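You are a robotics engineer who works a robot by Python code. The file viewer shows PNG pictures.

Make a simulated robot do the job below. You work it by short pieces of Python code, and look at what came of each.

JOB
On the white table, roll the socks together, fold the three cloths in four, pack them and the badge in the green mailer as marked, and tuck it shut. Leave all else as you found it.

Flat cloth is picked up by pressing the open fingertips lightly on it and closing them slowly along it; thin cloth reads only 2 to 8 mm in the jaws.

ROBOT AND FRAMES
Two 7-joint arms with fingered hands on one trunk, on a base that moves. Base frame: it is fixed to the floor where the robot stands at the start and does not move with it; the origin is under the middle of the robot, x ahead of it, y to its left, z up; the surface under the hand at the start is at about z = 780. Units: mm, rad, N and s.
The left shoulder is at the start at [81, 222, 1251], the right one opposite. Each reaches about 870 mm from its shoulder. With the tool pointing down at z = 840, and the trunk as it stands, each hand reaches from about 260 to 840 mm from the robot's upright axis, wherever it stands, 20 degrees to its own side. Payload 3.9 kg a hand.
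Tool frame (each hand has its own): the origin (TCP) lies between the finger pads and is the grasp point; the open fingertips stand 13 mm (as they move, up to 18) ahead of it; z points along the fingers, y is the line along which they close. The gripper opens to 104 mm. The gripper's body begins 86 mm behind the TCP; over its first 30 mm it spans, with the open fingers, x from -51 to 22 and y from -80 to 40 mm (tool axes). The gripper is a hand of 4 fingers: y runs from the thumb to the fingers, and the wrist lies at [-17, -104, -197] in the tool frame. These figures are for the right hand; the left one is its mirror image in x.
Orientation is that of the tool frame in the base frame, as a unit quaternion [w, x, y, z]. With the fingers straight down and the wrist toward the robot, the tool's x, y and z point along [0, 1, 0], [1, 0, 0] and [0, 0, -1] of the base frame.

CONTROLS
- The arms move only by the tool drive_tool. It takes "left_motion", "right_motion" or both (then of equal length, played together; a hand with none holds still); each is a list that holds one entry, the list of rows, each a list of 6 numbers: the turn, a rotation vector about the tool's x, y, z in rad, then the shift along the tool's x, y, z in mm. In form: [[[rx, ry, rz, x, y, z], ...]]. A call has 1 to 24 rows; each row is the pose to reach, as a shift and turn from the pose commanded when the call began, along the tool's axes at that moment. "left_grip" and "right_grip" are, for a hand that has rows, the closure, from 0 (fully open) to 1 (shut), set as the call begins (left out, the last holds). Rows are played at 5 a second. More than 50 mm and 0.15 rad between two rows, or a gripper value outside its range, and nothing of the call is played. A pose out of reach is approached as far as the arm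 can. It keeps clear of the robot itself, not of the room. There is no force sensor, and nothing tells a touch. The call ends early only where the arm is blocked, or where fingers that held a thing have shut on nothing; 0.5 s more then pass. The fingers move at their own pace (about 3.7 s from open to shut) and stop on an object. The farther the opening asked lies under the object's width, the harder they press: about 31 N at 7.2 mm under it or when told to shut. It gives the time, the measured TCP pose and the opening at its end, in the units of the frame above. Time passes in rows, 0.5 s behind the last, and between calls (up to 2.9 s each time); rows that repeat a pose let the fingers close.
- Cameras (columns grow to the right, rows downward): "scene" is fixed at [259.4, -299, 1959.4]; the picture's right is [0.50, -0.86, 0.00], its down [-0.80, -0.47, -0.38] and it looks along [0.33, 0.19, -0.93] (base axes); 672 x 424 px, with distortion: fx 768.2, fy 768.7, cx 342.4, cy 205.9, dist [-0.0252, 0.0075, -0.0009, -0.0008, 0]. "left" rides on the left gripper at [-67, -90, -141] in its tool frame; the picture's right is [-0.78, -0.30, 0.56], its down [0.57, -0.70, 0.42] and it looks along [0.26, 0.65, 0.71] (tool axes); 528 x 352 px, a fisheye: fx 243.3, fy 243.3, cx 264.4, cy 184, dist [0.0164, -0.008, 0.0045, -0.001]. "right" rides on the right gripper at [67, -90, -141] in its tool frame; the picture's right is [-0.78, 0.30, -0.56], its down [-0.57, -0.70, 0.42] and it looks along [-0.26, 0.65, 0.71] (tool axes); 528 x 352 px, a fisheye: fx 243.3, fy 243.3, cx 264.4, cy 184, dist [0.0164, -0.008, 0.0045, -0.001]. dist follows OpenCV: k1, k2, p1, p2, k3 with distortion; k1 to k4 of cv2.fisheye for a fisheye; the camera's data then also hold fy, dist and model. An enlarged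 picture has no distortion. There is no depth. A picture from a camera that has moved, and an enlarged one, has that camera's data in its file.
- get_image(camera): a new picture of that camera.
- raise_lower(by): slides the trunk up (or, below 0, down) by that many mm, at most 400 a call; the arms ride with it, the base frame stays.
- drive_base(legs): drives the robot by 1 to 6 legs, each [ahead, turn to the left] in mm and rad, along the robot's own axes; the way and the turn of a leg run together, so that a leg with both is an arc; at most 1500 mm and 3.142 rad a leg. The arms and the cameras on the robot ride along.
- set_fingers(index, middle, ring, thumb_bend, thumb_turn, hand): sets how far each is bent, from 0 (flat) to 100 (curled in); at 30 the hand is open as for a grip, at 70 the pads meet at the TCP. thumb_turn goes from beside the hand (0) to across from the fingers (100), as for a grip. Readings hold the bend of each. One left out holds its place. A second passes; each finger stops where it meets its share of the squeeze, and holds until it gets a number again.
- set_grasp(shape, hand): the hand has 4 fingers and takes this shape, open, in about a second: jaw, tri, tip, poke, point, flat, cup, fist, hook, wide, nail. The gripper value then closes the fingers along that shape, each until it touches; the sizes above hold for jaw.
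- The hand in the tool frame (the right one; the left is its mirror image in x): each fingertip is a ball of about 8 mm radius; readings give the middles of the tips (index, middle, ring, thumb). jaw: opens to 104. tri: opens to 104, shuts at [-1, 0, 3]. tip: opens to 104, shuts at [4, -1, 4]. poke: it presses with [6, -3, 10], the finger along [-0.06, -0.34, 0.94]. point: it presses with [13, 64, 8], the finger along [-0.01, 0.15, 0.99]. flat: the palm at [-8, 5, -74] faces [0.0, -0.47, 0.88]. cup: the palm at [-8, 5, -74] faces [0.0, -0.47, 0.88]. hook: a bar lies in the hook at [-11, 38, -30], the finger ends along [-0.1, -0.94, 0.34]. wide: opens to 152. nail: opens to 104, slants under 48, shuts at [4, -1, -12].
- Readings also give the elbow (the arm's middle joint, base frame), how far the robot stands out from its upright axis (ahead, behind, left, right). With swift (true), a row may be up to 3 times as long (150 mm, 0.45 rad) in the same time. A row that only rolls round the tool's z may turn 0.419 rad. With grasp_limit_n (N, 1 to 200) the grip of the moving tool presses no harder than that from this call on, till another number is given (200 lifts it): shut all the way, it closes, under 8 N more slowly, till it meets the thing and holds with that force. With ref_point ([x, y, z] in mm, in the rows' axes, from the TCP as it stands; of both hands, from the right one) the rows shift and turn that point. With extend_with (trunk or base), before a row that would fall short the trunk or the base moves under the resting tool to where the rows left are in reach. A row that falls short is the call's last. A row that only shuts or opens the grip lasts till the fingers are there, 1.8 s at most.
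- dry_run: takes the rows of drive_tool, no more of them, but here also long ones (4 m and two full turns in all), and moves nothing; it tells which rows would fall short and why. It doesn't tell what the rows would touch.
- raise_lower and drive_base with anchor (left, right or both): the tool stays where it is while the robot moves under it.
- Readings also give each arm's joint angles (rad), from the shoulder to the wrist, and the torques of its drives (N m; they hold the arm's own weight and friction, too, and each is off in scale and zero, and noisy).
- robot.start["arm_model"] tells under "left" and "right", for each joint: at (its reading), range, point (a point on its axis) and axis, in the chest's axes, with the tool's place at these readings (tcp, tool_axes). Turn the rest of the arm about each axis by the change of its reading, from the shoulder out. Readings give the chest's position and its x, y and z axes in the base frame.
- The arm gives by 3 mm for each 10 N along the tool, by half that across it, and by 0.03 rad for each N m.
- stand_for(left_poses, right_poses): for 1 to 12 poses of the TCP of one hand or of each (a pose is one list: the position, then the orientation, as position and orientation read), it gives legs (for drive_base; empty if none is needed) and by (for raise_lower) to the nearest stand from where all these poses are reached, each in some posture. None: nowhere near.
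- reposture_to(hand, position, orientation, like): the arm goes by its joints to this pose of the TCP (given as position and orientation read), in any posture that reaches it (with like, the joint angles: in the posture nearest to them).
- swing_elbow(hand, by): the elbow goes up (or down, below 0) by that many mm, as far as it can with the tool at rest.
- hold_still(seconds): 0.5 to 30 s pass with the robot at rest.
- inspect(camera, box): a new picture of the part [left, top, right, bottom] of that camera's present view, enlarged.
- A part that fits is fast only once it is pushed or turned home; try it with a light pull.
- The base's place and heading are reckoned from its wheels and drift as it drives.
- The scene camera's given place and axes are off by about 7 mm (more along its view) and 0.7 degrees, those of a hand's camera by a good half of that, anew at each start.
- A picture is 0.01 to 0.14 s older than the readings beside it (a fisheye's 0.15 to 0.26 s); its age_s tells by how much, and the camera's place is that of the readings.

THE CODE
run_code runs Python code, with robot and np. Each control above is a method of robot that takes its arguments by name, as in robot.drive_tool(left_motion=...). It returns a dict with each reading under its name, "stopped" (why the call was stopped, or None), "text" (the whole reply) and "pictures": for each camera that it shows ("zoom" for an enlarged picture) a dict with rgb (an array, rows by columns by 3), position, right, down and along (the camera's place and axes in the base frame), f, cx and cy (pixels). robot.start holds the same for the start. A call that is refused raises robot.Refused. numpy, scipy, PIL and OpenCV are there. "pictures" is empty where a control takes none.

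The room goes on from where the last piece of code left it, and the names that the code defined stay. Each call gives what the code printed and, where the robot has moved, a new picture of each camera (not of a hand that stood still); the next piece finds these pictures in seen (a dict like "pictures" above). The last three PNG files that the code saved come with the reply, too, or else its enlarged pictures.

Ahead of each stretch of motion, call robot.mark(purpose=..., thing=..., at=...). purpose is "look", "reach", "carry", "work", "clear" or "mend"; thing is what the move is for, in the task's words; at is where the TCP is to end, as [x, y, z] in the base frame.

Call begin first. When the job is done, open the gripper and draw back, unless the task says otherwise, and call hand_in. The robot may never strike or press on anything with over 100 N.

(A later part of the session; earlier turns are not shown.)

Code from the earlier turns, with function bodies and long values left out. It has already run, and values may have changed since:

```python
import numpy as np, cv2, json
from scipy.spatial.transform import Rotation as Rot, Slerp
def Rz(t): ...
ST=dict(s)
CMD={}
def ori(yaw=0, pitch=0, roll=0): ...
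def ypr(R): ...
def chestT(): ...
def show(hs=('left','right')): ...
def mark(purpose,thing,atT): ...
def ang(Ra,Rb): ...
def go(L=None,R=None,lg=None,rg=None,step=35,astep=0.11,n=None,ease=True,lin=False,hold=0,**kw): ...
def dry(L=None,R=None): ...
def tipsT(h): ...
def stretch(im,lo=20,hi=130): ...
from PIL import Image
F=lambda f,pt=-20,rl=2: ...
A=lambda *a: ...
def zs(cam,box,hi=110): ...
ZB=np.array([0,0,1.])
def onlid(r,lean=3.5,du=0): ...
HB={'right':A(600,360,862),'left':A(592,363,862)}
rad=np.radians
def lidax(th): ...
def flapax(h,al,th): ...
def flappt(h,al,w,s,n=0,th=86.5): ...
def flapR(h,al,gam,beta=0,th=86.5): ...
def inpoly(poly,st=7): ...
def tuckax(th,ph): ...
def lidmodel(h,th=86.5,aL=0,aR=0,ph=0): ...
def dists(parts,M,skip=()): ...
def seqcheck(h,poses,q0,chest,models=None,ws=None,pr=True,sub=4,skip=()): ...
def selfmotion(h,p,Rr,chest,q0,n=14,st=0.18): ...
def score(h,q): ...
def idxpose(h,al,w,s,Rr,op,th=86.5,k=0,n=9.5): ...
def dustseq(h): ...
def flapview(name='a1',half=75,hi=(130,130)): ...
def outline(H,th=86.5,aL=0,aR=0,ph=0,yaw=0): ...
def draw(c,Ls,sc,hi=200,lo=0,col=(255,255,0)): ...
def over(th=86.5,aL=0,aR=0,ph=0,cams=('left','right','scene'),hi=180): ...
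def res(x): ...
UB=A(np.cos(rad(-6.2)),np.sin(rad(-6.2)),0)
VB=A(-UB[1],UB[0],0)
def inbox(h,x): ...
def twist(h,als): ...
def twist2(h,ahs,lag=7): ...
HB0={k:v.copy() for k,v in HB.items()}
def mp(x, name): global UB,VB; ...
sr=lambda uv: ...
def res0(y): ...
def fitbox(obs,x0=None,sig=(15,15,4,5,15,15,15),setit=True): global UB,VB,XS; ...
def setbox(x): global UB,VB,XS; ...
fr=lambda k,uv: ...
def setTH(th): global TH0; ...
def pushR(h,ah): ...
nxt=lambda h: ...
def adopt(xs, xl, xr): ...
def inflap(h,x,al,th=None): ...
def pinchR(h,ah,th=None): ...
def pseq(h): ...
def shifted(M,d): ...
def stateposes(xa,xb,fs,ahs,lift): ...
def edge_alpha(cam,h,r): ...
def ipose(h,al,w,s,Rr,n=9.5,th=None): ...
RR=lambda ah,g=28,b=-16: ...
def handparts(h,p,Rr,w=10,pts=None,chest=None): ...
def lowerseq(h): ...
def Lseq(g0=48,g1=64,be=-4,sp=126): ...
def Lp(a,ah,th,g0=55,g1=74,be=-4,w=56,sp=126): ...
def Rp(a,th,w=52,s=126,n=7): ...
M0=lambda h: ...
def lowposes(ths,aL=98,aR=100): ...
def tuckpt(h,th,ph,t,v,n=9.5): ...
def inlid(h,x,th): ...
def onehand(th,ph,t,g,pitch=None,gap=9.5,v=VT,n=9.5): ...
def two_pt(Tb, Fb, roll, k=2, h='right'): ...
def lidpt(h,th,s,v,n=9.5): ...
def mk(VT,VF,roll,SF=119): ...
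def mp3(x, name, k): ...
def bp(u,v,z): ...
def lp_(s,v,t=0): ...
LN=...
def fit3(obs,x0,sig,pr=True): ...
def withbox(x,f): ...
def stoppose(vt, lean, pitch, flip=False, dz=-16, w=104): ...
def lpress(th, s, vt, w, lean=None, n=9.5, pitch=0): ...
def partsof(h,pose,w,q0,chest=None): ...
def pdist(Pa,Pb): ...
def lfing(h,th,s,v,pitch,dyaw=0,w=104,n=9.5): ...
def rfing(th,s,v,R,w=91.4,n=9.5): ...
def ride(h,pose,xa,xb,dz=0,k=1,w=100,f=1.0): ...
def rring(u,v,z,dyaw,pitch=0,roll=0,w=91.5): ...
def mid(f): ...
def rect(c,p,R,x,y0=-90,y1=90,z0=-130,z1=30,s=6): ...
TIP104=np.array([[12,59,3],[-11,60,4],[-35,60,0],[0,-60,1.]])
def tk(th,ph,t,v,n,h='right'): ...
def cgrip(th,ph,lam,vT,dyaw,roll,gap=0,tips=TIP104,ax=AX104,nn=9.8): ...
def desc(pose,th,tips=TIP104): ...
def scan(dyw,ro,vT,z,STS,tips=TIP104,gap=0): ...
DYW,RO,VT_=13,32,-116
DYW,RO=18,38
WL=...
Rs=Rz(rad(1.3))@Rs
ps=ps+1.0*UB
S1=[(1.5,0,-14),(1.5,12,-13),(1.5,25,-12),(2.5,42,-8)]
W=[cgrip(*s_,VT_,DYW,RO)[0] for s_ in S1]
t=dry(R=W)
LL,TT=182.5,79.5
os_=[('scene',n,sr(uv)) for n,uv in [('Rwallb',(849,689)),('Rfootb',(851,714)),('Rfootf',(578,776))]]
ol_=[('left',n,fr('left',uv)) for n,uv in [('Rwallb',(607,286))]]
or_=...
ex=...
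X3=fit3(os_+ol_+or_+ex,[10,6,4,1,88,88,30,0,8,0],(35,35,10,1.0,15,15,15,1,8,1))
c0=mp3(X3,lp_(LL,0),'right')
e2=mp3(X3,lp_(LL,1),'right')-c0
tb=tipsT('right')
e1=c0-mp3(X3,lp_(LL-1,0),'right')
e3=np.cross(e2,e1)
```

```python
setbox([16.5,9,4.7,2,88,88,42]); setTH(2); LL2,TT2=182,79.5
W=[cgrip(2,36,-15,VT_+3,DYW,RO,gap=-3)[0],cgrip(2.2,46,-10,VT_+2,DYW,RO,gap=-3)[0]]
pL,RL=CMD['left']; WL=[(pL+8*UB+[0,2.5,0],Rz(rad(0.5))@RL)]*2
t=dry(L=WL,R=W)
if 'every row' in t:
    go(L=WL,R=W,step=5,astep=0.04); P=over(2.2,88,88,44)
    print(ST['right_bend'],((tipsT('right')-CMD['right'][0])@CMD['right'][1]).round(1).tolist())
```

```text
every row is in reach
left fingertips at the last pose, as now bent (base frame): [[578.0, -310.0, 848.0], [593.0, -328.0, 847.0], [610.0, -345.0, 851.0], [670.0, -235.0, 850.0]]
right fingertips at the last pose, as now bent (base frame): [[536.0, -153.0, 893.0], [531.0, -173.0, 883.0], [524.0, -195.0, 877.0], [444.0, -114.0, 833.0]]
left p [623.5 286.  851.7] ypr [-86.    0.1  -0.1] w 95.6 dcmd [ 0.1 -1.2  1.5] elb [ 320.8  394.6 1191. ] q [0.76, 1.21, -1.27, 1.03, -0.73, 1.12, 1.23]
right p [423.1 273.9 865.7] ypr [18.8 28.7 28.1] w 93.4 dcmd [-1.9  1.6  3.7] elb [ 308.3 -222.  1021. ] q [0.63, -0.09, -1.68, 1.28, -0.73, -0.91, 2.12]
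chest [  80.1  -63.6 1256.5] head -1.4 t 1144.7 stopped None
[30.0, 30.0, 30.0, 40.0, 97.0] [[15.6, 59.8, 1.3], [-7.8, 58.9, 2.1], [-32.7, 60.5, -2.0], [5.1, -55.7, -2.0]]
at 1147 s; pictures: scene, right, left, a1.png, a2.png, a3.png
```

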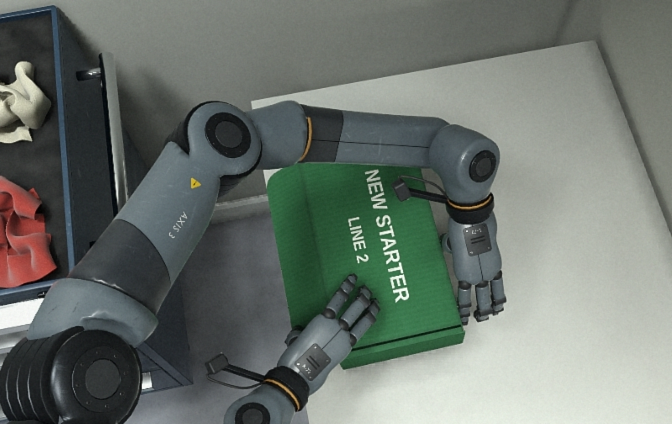

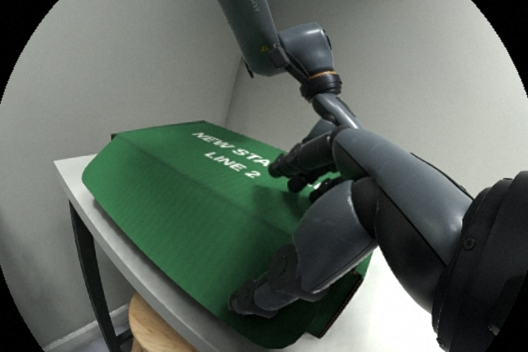

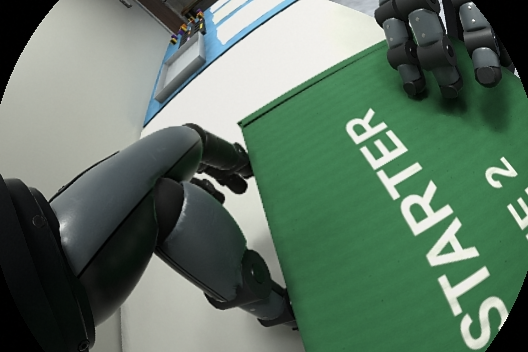

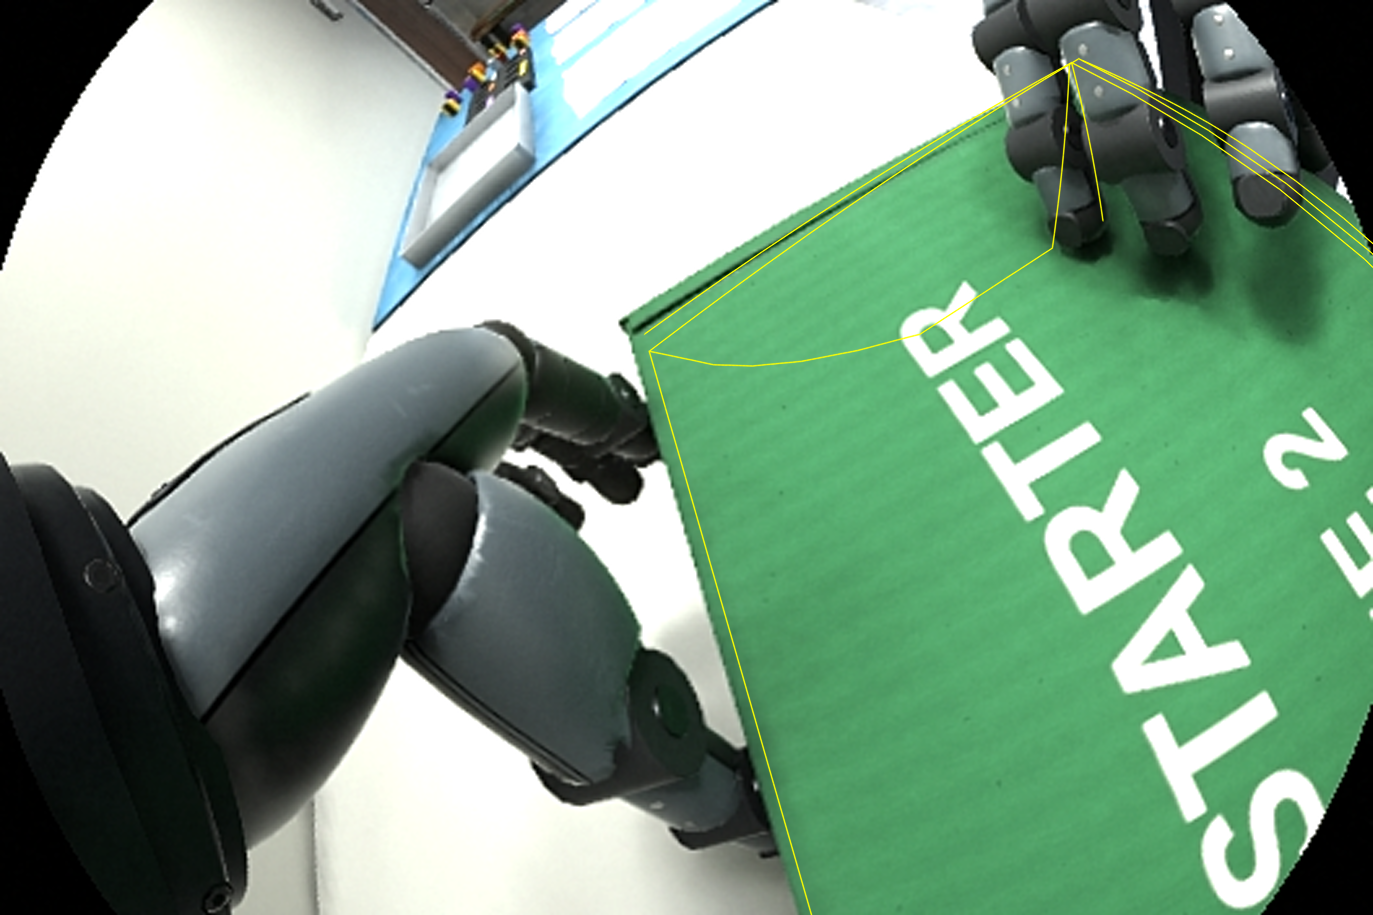

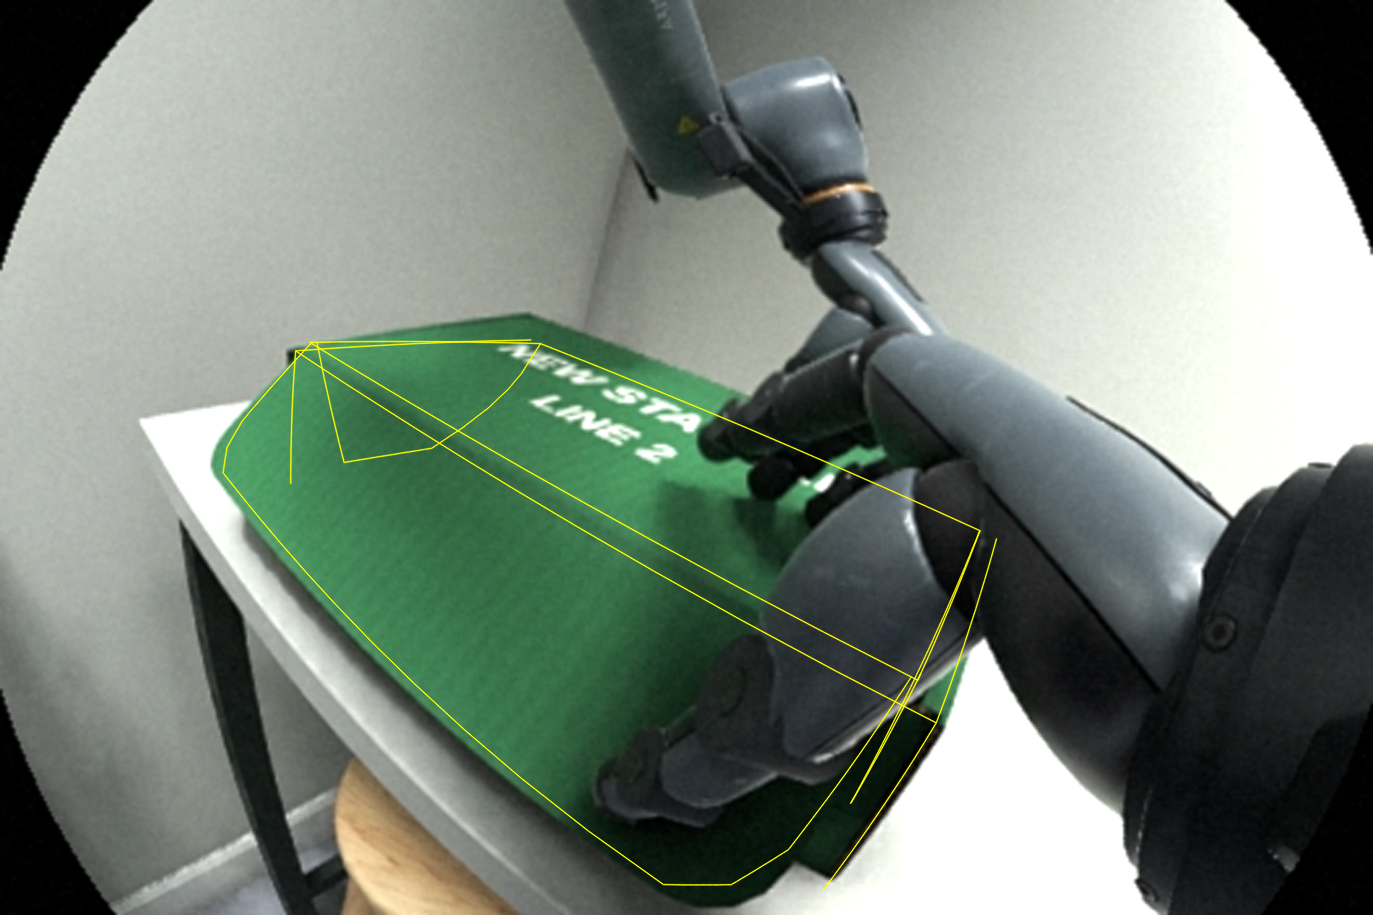

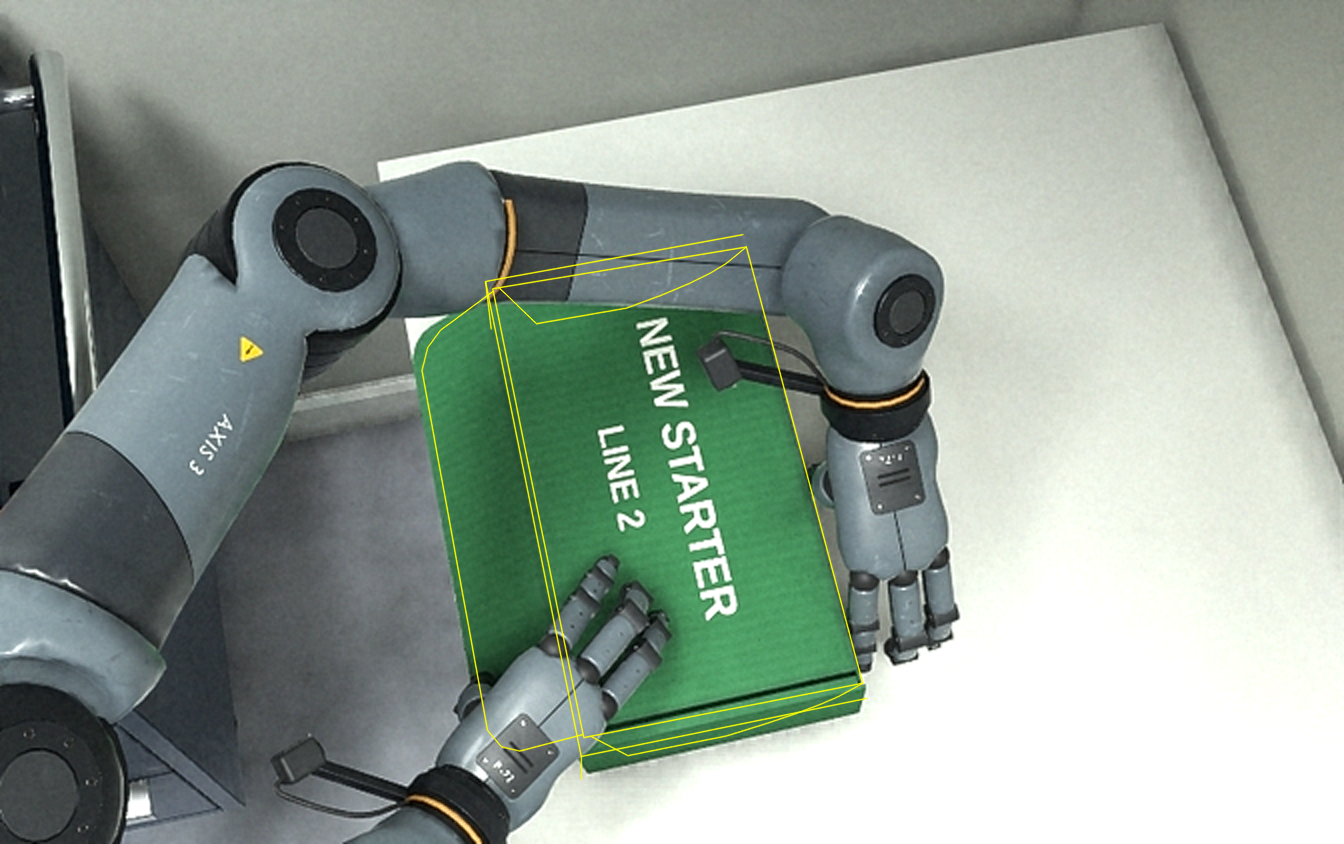

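```python
def rel(X3):
    c0=mp3(X3,lp_(LL,0),'right'); e1=mp3(X3,lp_(LL,0,1),'right')-c0; e2=mp3(X3,lp_(LL,1),'right')-c0; e3=np.cross(e2,e1)
    tb=tipsT('right'); print('thumb t,v,n',((tb[3]-c0)@e1).round(1),((tb[3]-c0)@e2).round(1),((tb[3]-c0)@e3).round(1))
    e1=c0-mp3(X3,lp_(LL-1,0),'right'); e3=np.cross(e2,e1); print('fingers s,n',(LL+(tb[:3]-c0)@e1).round(1),((tb[:3]-c0)@e3).round(1))
    o=mp3(X3,bp(0,0,0),'left'); eu=mp3(X3,bp(1,0,0),'left')-o; ez=mp3(X3,bp(0,0,1),'left')-o; tl=tipsT('left'); print('left tips u,z',((tl[[0,3]]-o)@eu).round(1),((tl[[0,3]]-o)@ez).round(1))
os_=[('scene',n,sr(uv)) for n,uv in [('Rwallb',(865,685)),('Rfootb',(860,712)),('Rfootf',(588,773))]]
ol_=[('left',n,fr('left',uv)) for n,uv in [('Rwallb',(620,322))]]
or_=[('right',n,fr('right',uv)) for n,uv in [('Lwallb',(528,313)),('Lwallf',(287,350)),('Rwallf',(944,727)),('Rfootf',(838,880))]]
ex=[('left','hinge',fr('left',(661,450))),('left','hinge',fr('left',(779,850))),('left','Rtopo',fr('left',(850,187))),
    ('right','tip',fr('right',(330,615))),('right','tip',fr('right',(560,822))),('right','crease',fr('right',(520,477))),('right','crease',fr('right',(700,580))),('right','hinge',fr('right',(700,381))),
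    ('scene','tip',sr((417,400))),('scene','tip',sr((465,660)))]
X3=fit3(os_+ol_+or_+ex,[20,9,4.7,1.5,88,88,35,0,5,0],(35,35,10,1.0,15,15,15,1,8,1)); rel(X3)
print(ST['right_joint torques'],ST['left_joint torques'])
```

```text
dx dy yaw th aL aR ph dz pitch roll [20.6 13.4  5.9  1.4 88.  88.  34.8  0.1  4.3  0.8] cost 13.7 [('s:Rwallb', 1.6), ('s:Rfootb', 0.3), ('s:Rfootf', 1.9), ('l:Rwallb', 1.6), ('r:Lwallb', 2.2), ('r:Lwallf', 1.0), ('r:Rwallf', 1.2), ('r:Rfootf', 1.8), ('l:hinge', 1.3), ('l:hinge', 1.5), ('l:Rtopo', 1.4), ('r:tip', 0.0), ('r:tip', 0.1), ('r:crease', 0.0), ('r:crease', 0.1), ('r:hinge', 0.6), ('s:tip', 0.8), ('s:tip', 0.8)]
thumb t,v,n 62.7 -109.2 11.0
fingers s,n [147.  136.2 123.5] [26.1 15.3  8.8]
left tips u,z [ 8.  10.9] [-28.2 -29.9]
[6.24, -2.78, 3.45, 2.95, -0.08, -0.74, -0.32] [11.91, 10.0, 7.78, -0.37, 1.07, 0.53, 0.08]
at 1147 s; pictures: none, as the robot has not moved
```

```python
setbox([19,13,5.7,2,88,88,42]); setTH(2)
def cg(th,ph,lam,gap=0,k=5,vT=-111,**kw):
    (p,R),pit=cgrip(th,ph,lam,vT,DYW-1,RO,gap=gap,nn=10.5,**kw)
    et,mt=tuckax(th,ph); d=-mt if lam<=0 else UB
    # lead the thumb by k mm against its give; the fingers keep their height
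    b=p+R@TIP104[3]; f=p+R@TIP104[2]; b2=b+k*d; f2=f+k*(d@UB)*UB
    a=np.arctan2((f2-b2)[2],(f2-b2)@UB)-np.arctan2((f-b)[2],(f-b)@UB); R2=Rot.from_rotvec(-VB*a).as_matrix()@R
    return b2-R2@TIP104[3],R2
S2=[(2.5,44,-9,-4),(3,49,0,-4),(4,53,9,-2),(7,62,12,0)]
W=[cg(*s_) for s_ in S2]
for s_,o in zip(S2,W): print(s_,np.round(ypr(o[1])),*desc(o,s_[0]))
print('now',*desc(CMD['right'],2))
S3=[(14,74,12,0),(24,90,12,0),(31,98,12,0),(33,106,12,0)]
t=dry(R=W+[cg(*s_) for s_ in S3])
r=seqcheck('right',W,ST['right_joint angles'],chestT(),[lidmodel('right',s_[0],88,88,s_[1]) for s_ in S2],[104]*4)
```

```text
(2.5, 44, -9, -4) [19. 29. 28.] thumb u,v,z [-238.0, -111.0, -35.0] fing s,v,n [[147.0, -66.0, 21.0], [134.0, -82.0, 11.0], [122.0, -103.0, 5.0]] uptilt -3
(3, 49, 0, -4) [20. 34. 26.] thumb u,v,z [-241.0, -111.0, -44.0] fing s,v,n [[156.0, -66.0, 18.0], [142.0, -82.0, 10.0], [130.0, -103.0, 5.0]] uptilt 2
(4, 53, 9, -2) [23. 43. 21.] thumb u,v,z [-237.0, -107.0, -56.0] fing s,v,n [[165.0, -62.0, 16.0], [149.0, -78.0, 11.0], [136.0, -99.0, 8.0]] uptilt 12
(7, 62, 12, 0) [25. 47. 19.] thumb u,v,z [-228.0, -106.0, -55.0] fing s,v,n [[164.0, -61.0, 14.0], [148.0, -77.0, 11.0], [135.0, -97.0, 10.0]] uptilt 17
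now thumb u,v,z [-243.0, -114.0, -34.0] fing s,v,n [[152.0, -68.0, 22.0], [139.0, -85.0, 13.0], [127.0, -106.0, 7.0]] uptilt -3
right hand would fall short: row 4 (row 4: the arm would meet the robot's body; short by 6.0 mm and 0.122 rad; another posture of the arm reaches the last pose; with extend_with the robot looks for a place from which the rows are in reach)
right fingertips at the last pose, as now bent (base frame): [[583.0, -195.0, 940.0], [578.0, -215.0, 929.0], [570.0, -237.0, 923.0], [491.0, -155.0, 882.0]]
0 [430. 275. 861.] [19. 29. 28.] err 0 mg 0.31 2 [0.64, -0.09, -1.68, 1.25, -0.75, -0.88, 2.15] {'lid': (0, 'ring'), 'dustR': (24, 'palm'), 'tuck': (-3, 'thumbtip'), 'box': (30, 'palm')}
1 [424. 275. 857.] [20. 34. 26.] err 0 mg 0.29 2 [0.64, -0.11, -1.72, 1.19, -0.86, -0.92, 2.21] {'lid': (0, 'ring'), 'dustR': (21, 'palm'), 'tuck': (-2, 'thumbtip'), 'box': (27, 'palm')}
2 [422. 279. 852.] [23. 43. 21.] err 0 mg 0.24 2 [0.65, -0.17, -1.79, 1.07, -1.01, -0.99, 2.3] {'lid': (1, 'ring'), 'dustR': (20, 'palm'), 'tuck': (-1, 'thumb2'), 'box': (25, 'palm')}
3 [428. 280. 856.] [25. 47. 19.] err 0 mg 0.22 2 [0.67, -0.18, -1.81, 1.02, -1.06, -1.02, 2.32] {'lid': (3, 'ring'), 'dustR': (17, 'palm'), 'tuck': (-2, 'thumb2'), 'box': (27, 'palm')}
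at 1149 s; pictures: scene
```

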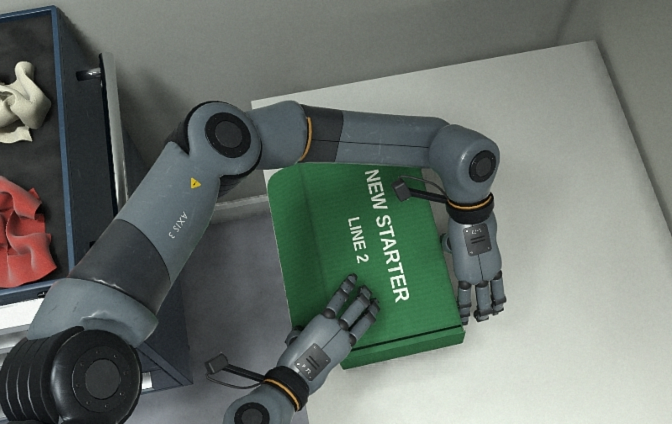

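```python
for RO,vts in((41,(-113,-116,-118,-118)),(43,(-113,-116,-120,-120))):
    W=[cg(*s_,vT=v_) for s_,v_ in zip(S2,vts)]
    print(RO,[np.round(ypr(o[1])).tolist() for o in W],*desc(W[-1],7))
    t=dry(R=W+[cg(*s_,vT=vts[-1]) for s_ in S3])
    if 'every row' in t: break
```

```text
41 [[19.0, 30.0, 31.0], [20.0, 35.0, 29.0], [23.0, 44.0, 24.0], [25.0, 48.0, 21.0]] thumb u,v,z [-228.0, -112.0, -54.0] fing s,v,n [[166.0, -67.0, 15.0], [149.0, -83.0, 12.0], [135.0, -103.0, 10.0]] uptilt 15
every row is in reach
right fingertips at the last pose, as now bent (base frame): [[577.0, -199.0, 941.0], [573.0, -219.0, 930.0], [567.0, -240.0, 922.0], [486.0, -159.0, 882.0]]
at 1151 s; pictures: scene
```

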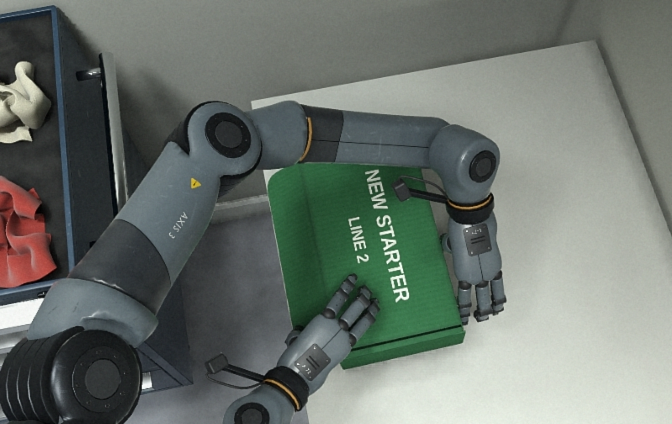

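```python
mark('work','tuck flap of the green mailer',W[-1][0])
go(R=W,step=6,astep=0.05); P=over(7,88,88,61)
print(ST['right_bend'],((tipsT('right')-CMD['right'][0])@CMD['right'][1]).round(1).tolist()); show(('left',))
```

```text
right p [423.5 275.7 857.6] ypr [24.6 46.8 22.3] w 93.4 dcmd [-3.7  1.9  1. ] elb [ 295.8 -212.1 1015. ] q [0.6, -0.13, -1.73, 1.07, -1.2, -0.93, 2.34]
chest [  80.6  -63.1 1256. ] head -1.4 t 1153.3 stopped None
[30.0, 30.0, 30.0, 40.0, 97.0] [[15.6, 58.1, 3.0], [-7.8, 57.1, 3.8], [-31.8, 57.7, 0.7], [6.2, -58.5, -0.7]]
left p [625.6 286.  852.2] ypr [-85.5   0.3  -0. ] w 95.8 dcmd [ 2.2 -1.2  2. ] elb [ 320.7  394.4 1189.9] q [0.76, 1.21, -1.27, 1.03, -0.73, 1.12, 1.23]
chest [  80.6  -63.1 1256. ] head -1.4 t 1153.3 stopped None
at 1155 s; pictures: scene, right, a1.png, a2.png, a3.png
```

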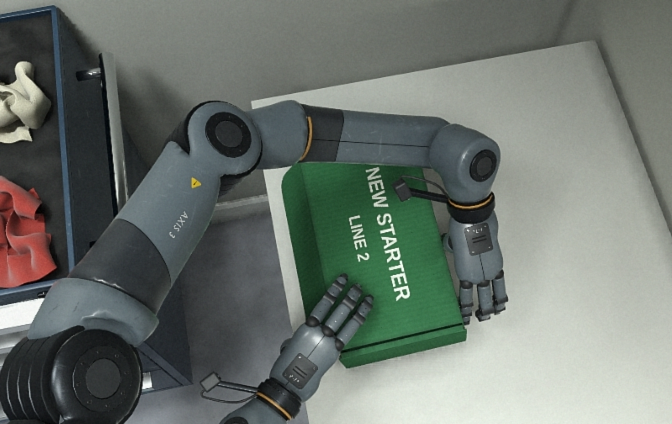

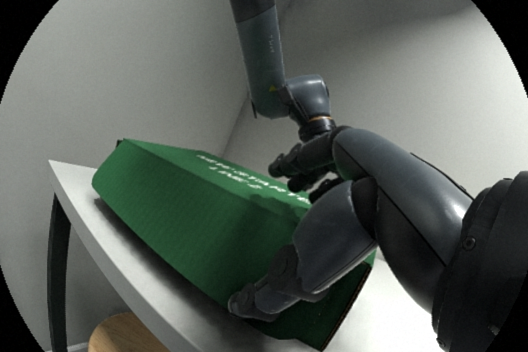

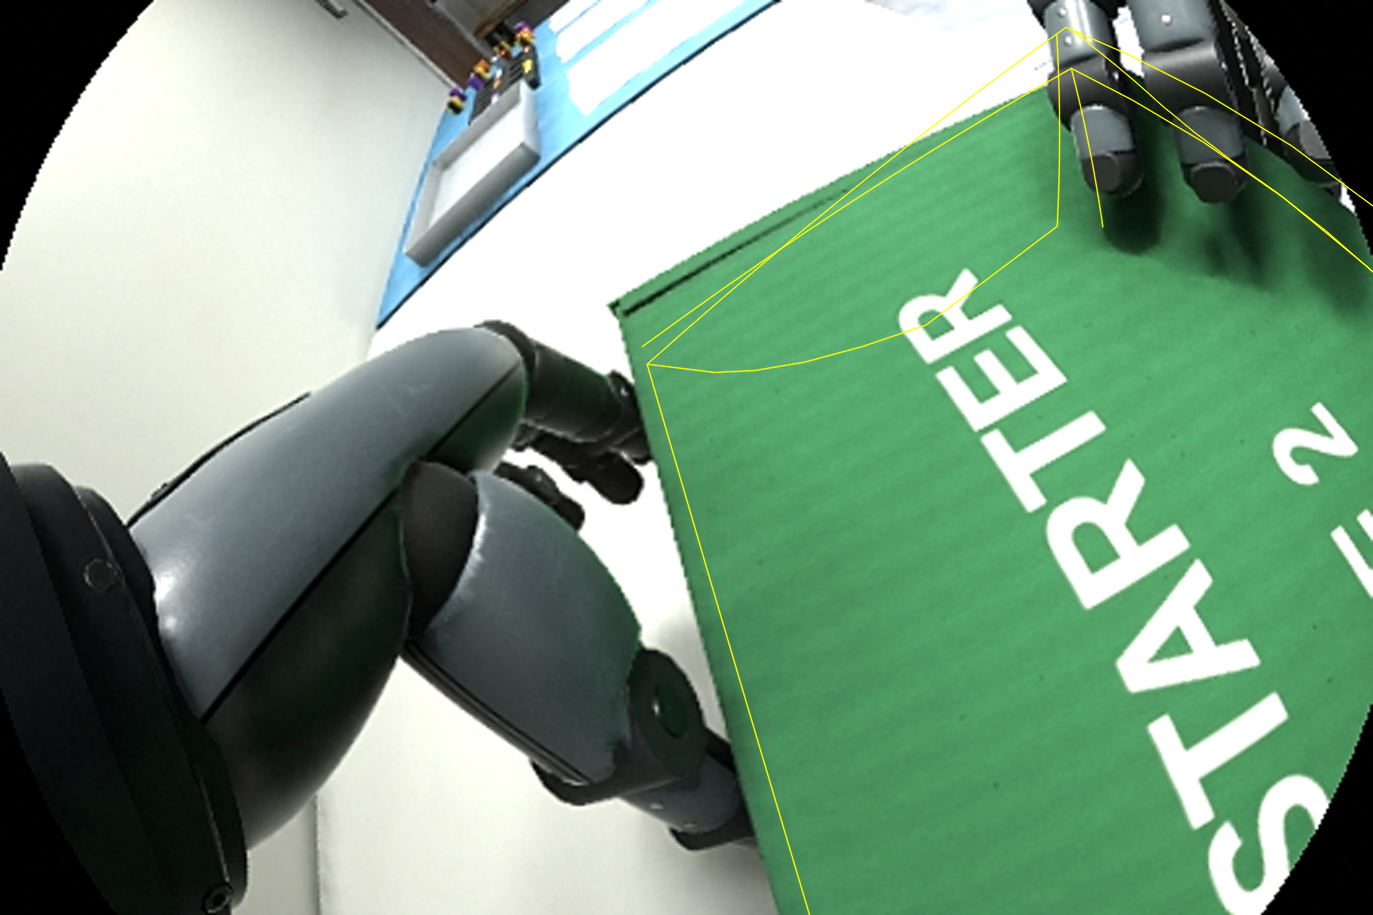

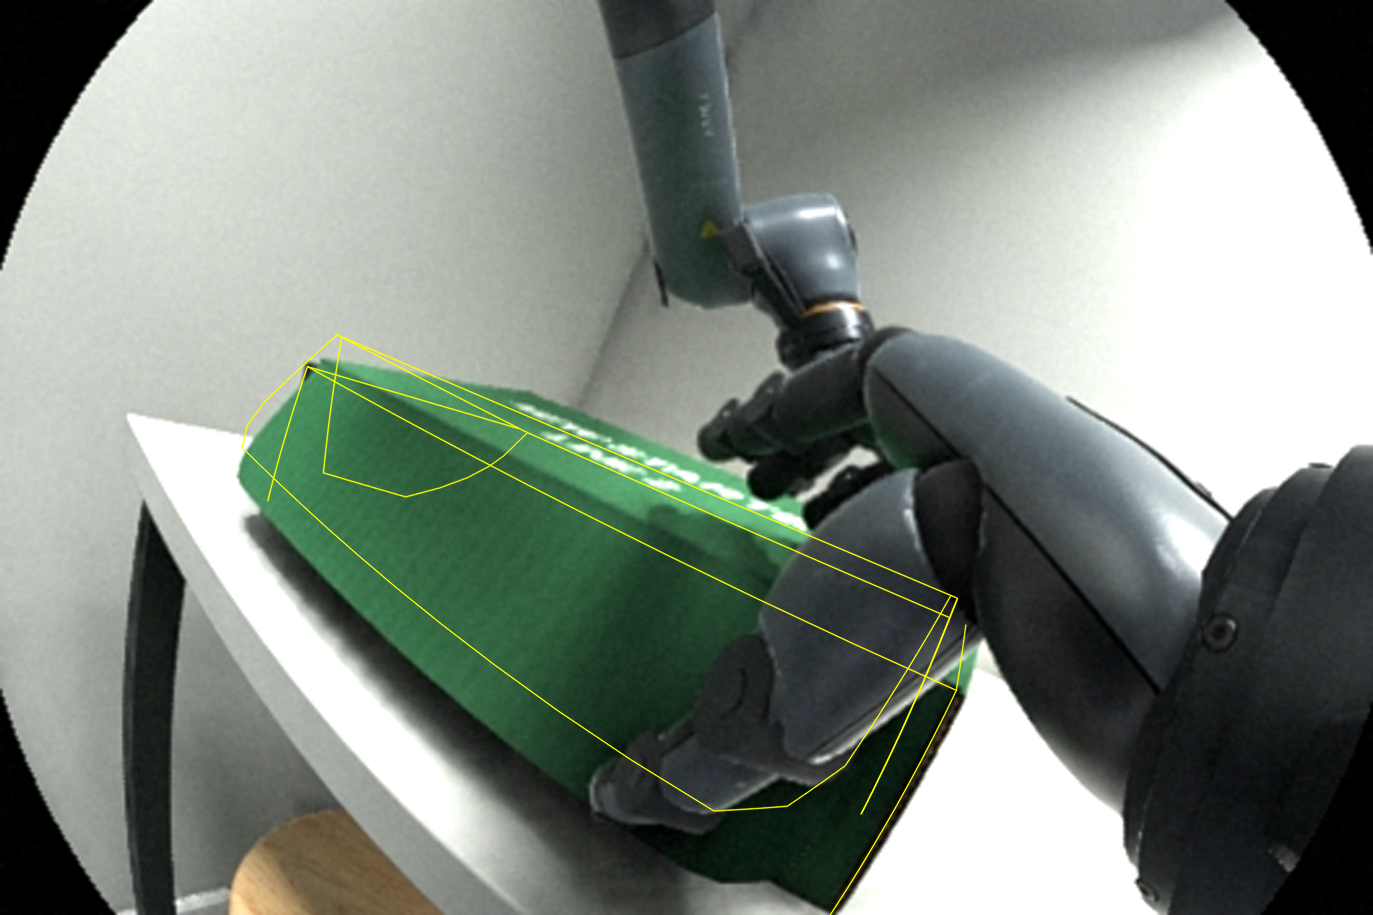

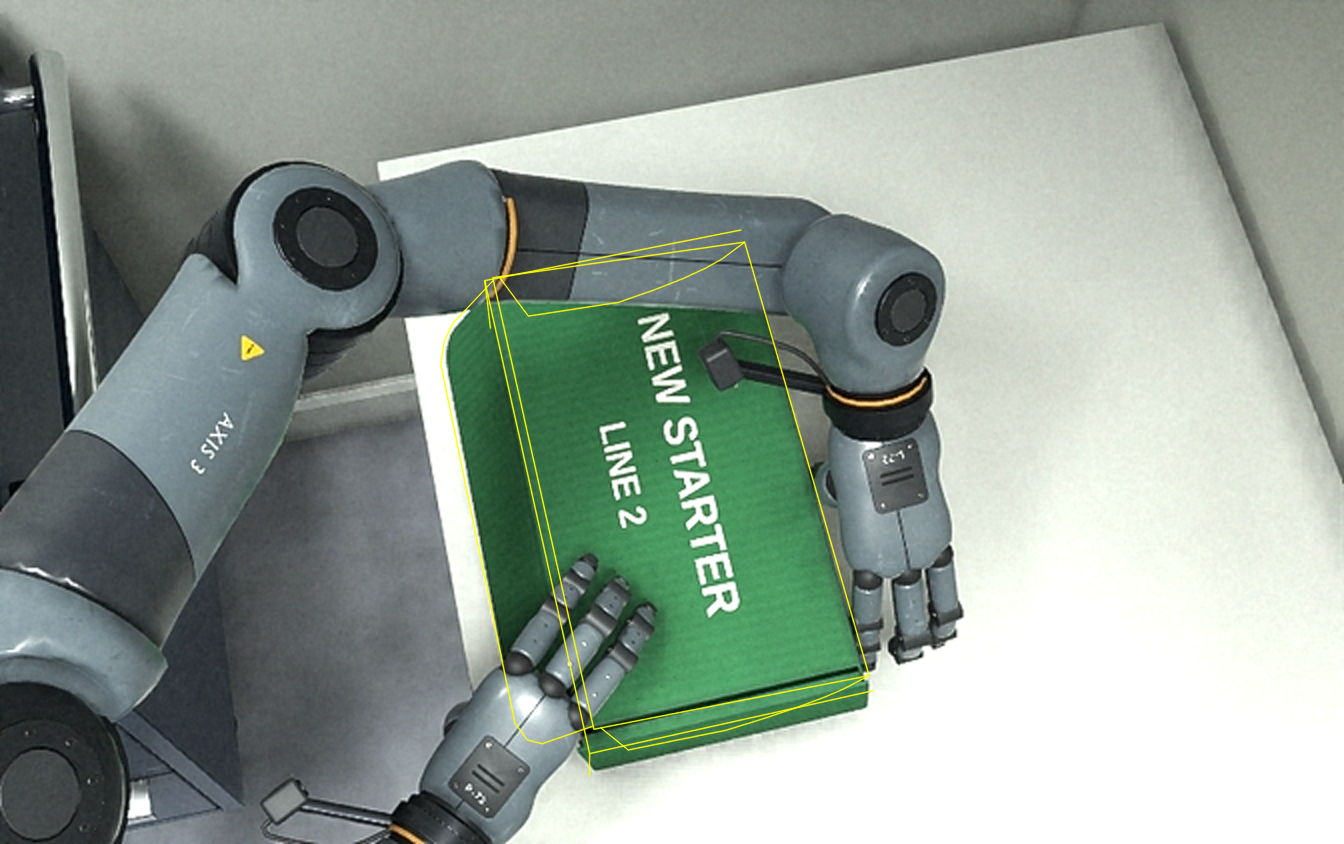

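```python
os_=[('scene',n,sr(uv)) for n,uv in [('Rwallb',(869,679)),('Rfootb',(867,706)),('Rfootf',(594,768)),('Rwallf',(580,750))]]
ol_=[('left',n,fr('left',uv)) for n,uv in [('Rwallb',(608,305))]]
or_=[('right',n,fr('right',uv)) for n,uv in [('Lwallb',(528,390)),('Lwallf',(305,364)),('Rwallf',(964,694)),('Lcrease',(324,359))]]
ex=[('left','hinge',fr('left',(652,450))),('left','hinge',fr('left',(764,850))),('left','Rtopo',fr('left',(850,175))),
    ('right','tip',fr('right',(330,585))),('right','tip',fr('right',(560,785))),('right','crease',fr('right',(520,462))),('right','crease',fr('right',(700,557))),('right','hinge',fr('right',(680,455))),
    ('scene','tip',sr((452,400))),('scene','tip',sr((495,620)))]
X3=fit3(os_+ol_+or_+ex,[24,13,6,3,88,88,55,0,6,0],(35,35,10,3.0,15,15,15,1,8,1)); rel(X3)
z1=robot.inspect(camera='right',box=[200,240,380,352])['pictures']['zoom']
Image.fromarray(cv2.resize(stretch(z1['rgb'],0,120),None,fx=2,fy=2,interpolation=cv2.INTER_CUBIC)).save('a1.png')
print('tip',mp3(X3,lp_(LL,-115,TT),'right').round(1),'thumb',tipsT('right')[3].round(1))
```

```text
dx dy yaw th aL aR ph dz pitch roll [27.3 14.6  5.3  1.6 88.  88.  53.8  0.8  7.3  0.6] cost 19.8 [('s:Rwallb', 1.7), ('s:Rfootb', 0.3), ('s:Rfootf', 1.6), ('s:Rwallf', 1.3), ('l:Rwallb', 2.1), ('r:Lwallb', 2.1), ('r:Lwallf', 1.0), ('r:Rwallf', 2.7), ('r:Lcrease', 1.9), ('l:hinge', 1.5), ('l:hinge', 2.4), ('l:Rtopo', 0.9), ('r:tip', 0.4), ('r:tip', 0.6), ('r:crease', 0.1), ('r:crease', 0.7), ('r:hinge', 0.7), ('s:tip', 0.1), ('s:tip', 0.3)]
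thumb t,v,n 70.2 -111.3 12.1
fingers s,n [159.6 145.4 131.2] [29.5 21.2 16.5]
left tips u,z [7.8 8.4] [-38.6 -40. ]
tip [392.9 257.4 801.1] thumb [387.3 261.  815.3]
at 1157 s; pictures: a1.png
```

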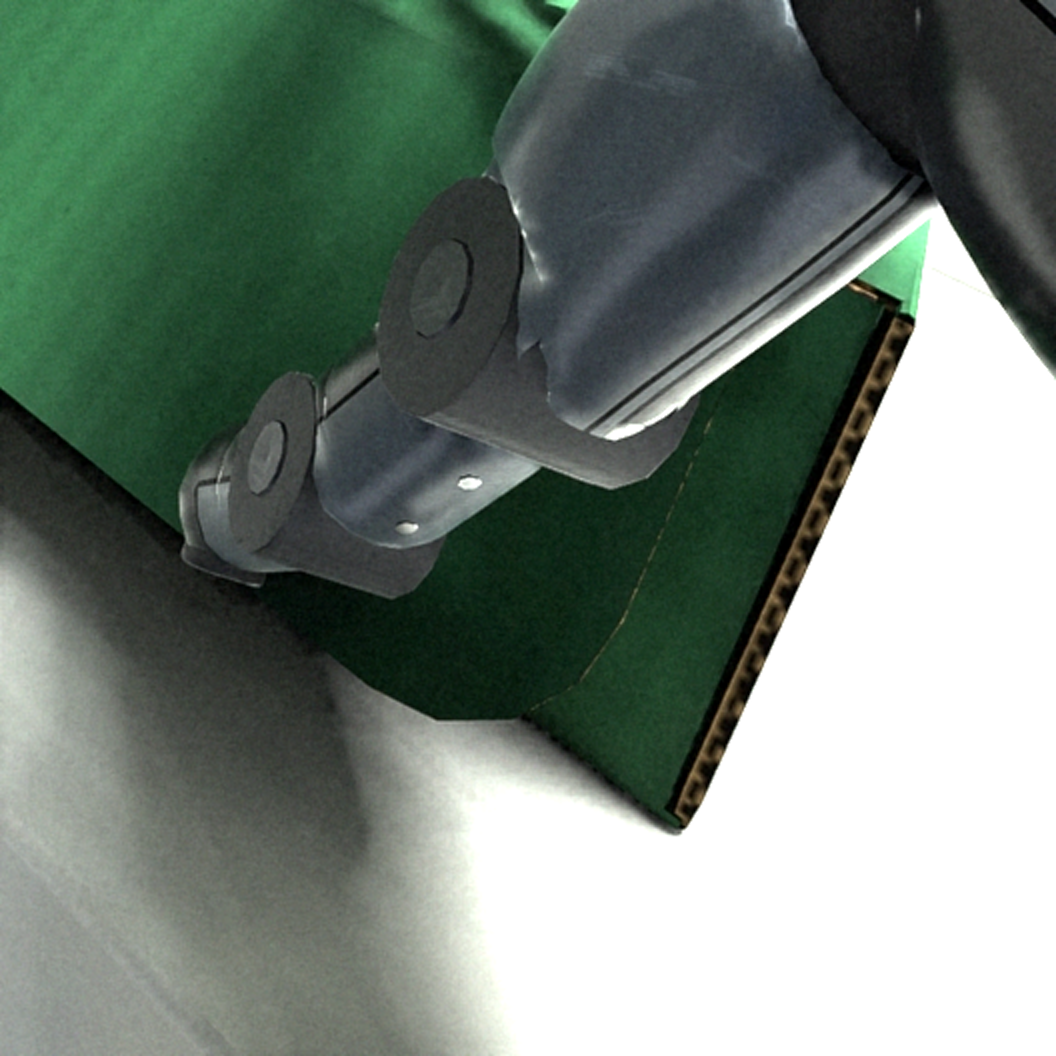

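```python
setbox([21,14,5.5,2,88,88,44]); setTH(2)
def byball(b,pit,dyaw=None,roll=None):
    yawb=np.degrees(np.arctan2(UB[1],UB[0])); R=Rot.from_rotvec(-VB*rad(pit)).as_matrix()@ori(yawb+(DYW-1 if dyaw is None else dyaw),0,RO if roll is None else roll)
    return np.array(b,float)-R@TIP104[3],R
b0=CMD['right'][0]+CMD['right'][1]@TIP104[3]; print(b0.round(1))
pit0=min(np.arange(30,70,0.5),key=lambda p:ang(byball(b0,p)[1],CMD['right'][1])); print(pit0)
W=[byball([383,255,807],49.5),byball([375,254,800],48.5)]
for o in W: print(np.round(ypr(o[1])),*desc(o,2))
t=dry(R=W+[cg(*s_,vT=-120) for s_ in [(7,60,12,0)]+S3])
if 'every row' in t:
    go(R=W,step=5); P=over(2,88,88,44)
    print(ST['right_bend'],tipsT('right').round(1)); show(('left',))
```

```text
[391.2 257.1 811.6]
50.5
[25. 47. 22.] thumb u,v,z [-238.0, -116.0, -59.0] fing s,v,n [[171.0, -71.0, 23.0], [155.0, -87.0, 18.0], [142.0, -107.0, 15.0]] uptilt 14
[24. 46. 23.] thumb u,v,z [-246.0, -117.0, -66.0] fing s,v,n [[178.0, -73.0, 15.0], [162.0, -88.0, 9.0], [148.0, -108.0, 6.0]] uptilt 13
every row is in reach
right fingertips at the last pose, as now bent (base frame): [[578.0, -201.0, 941.0], [574.0, -220.0, 930.0], [567.0, -242.0, 921.0], [485.0, -160.0, 881.0]]
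right p [412.6 272.3 844.1] ypr [23.8 46.2 22.9] w 92.3 dcmd [-0.2  1.8  0.5] elb [ 297.7 -208.5 1018. ] q [0.62, -0.14, -1.8, 1.05, -1.15, -0.98, 2.38]
chest [  81.1  -63.4 1255.9] head -1.4 t 1160.8 stopped None
[30.0, 30.0, 27.0, 40.0, 98.0] [[443.8 300.  887.8]
 [458.3 283.1 880.6]
 [474.6 263.1 880.3]
 [377.1 257.2 802.3]]
left p [625.4 285.3 851.3] ypr [-85.6   0.2  -0.2] w 95.8 dcmd [ 2.  -1.9  1.1] elb [ 321.5  393.9 1190.1] q [0.76, 1.21, -1.27, 1.03, -0.73, 1.12, 1.23]
chest [  81.1  -63.4 1255.9] head -1.4 t 1160.8 stopped None
at 1163 s; pictures: scene, right, a1.png, a2.png, a3.png
```

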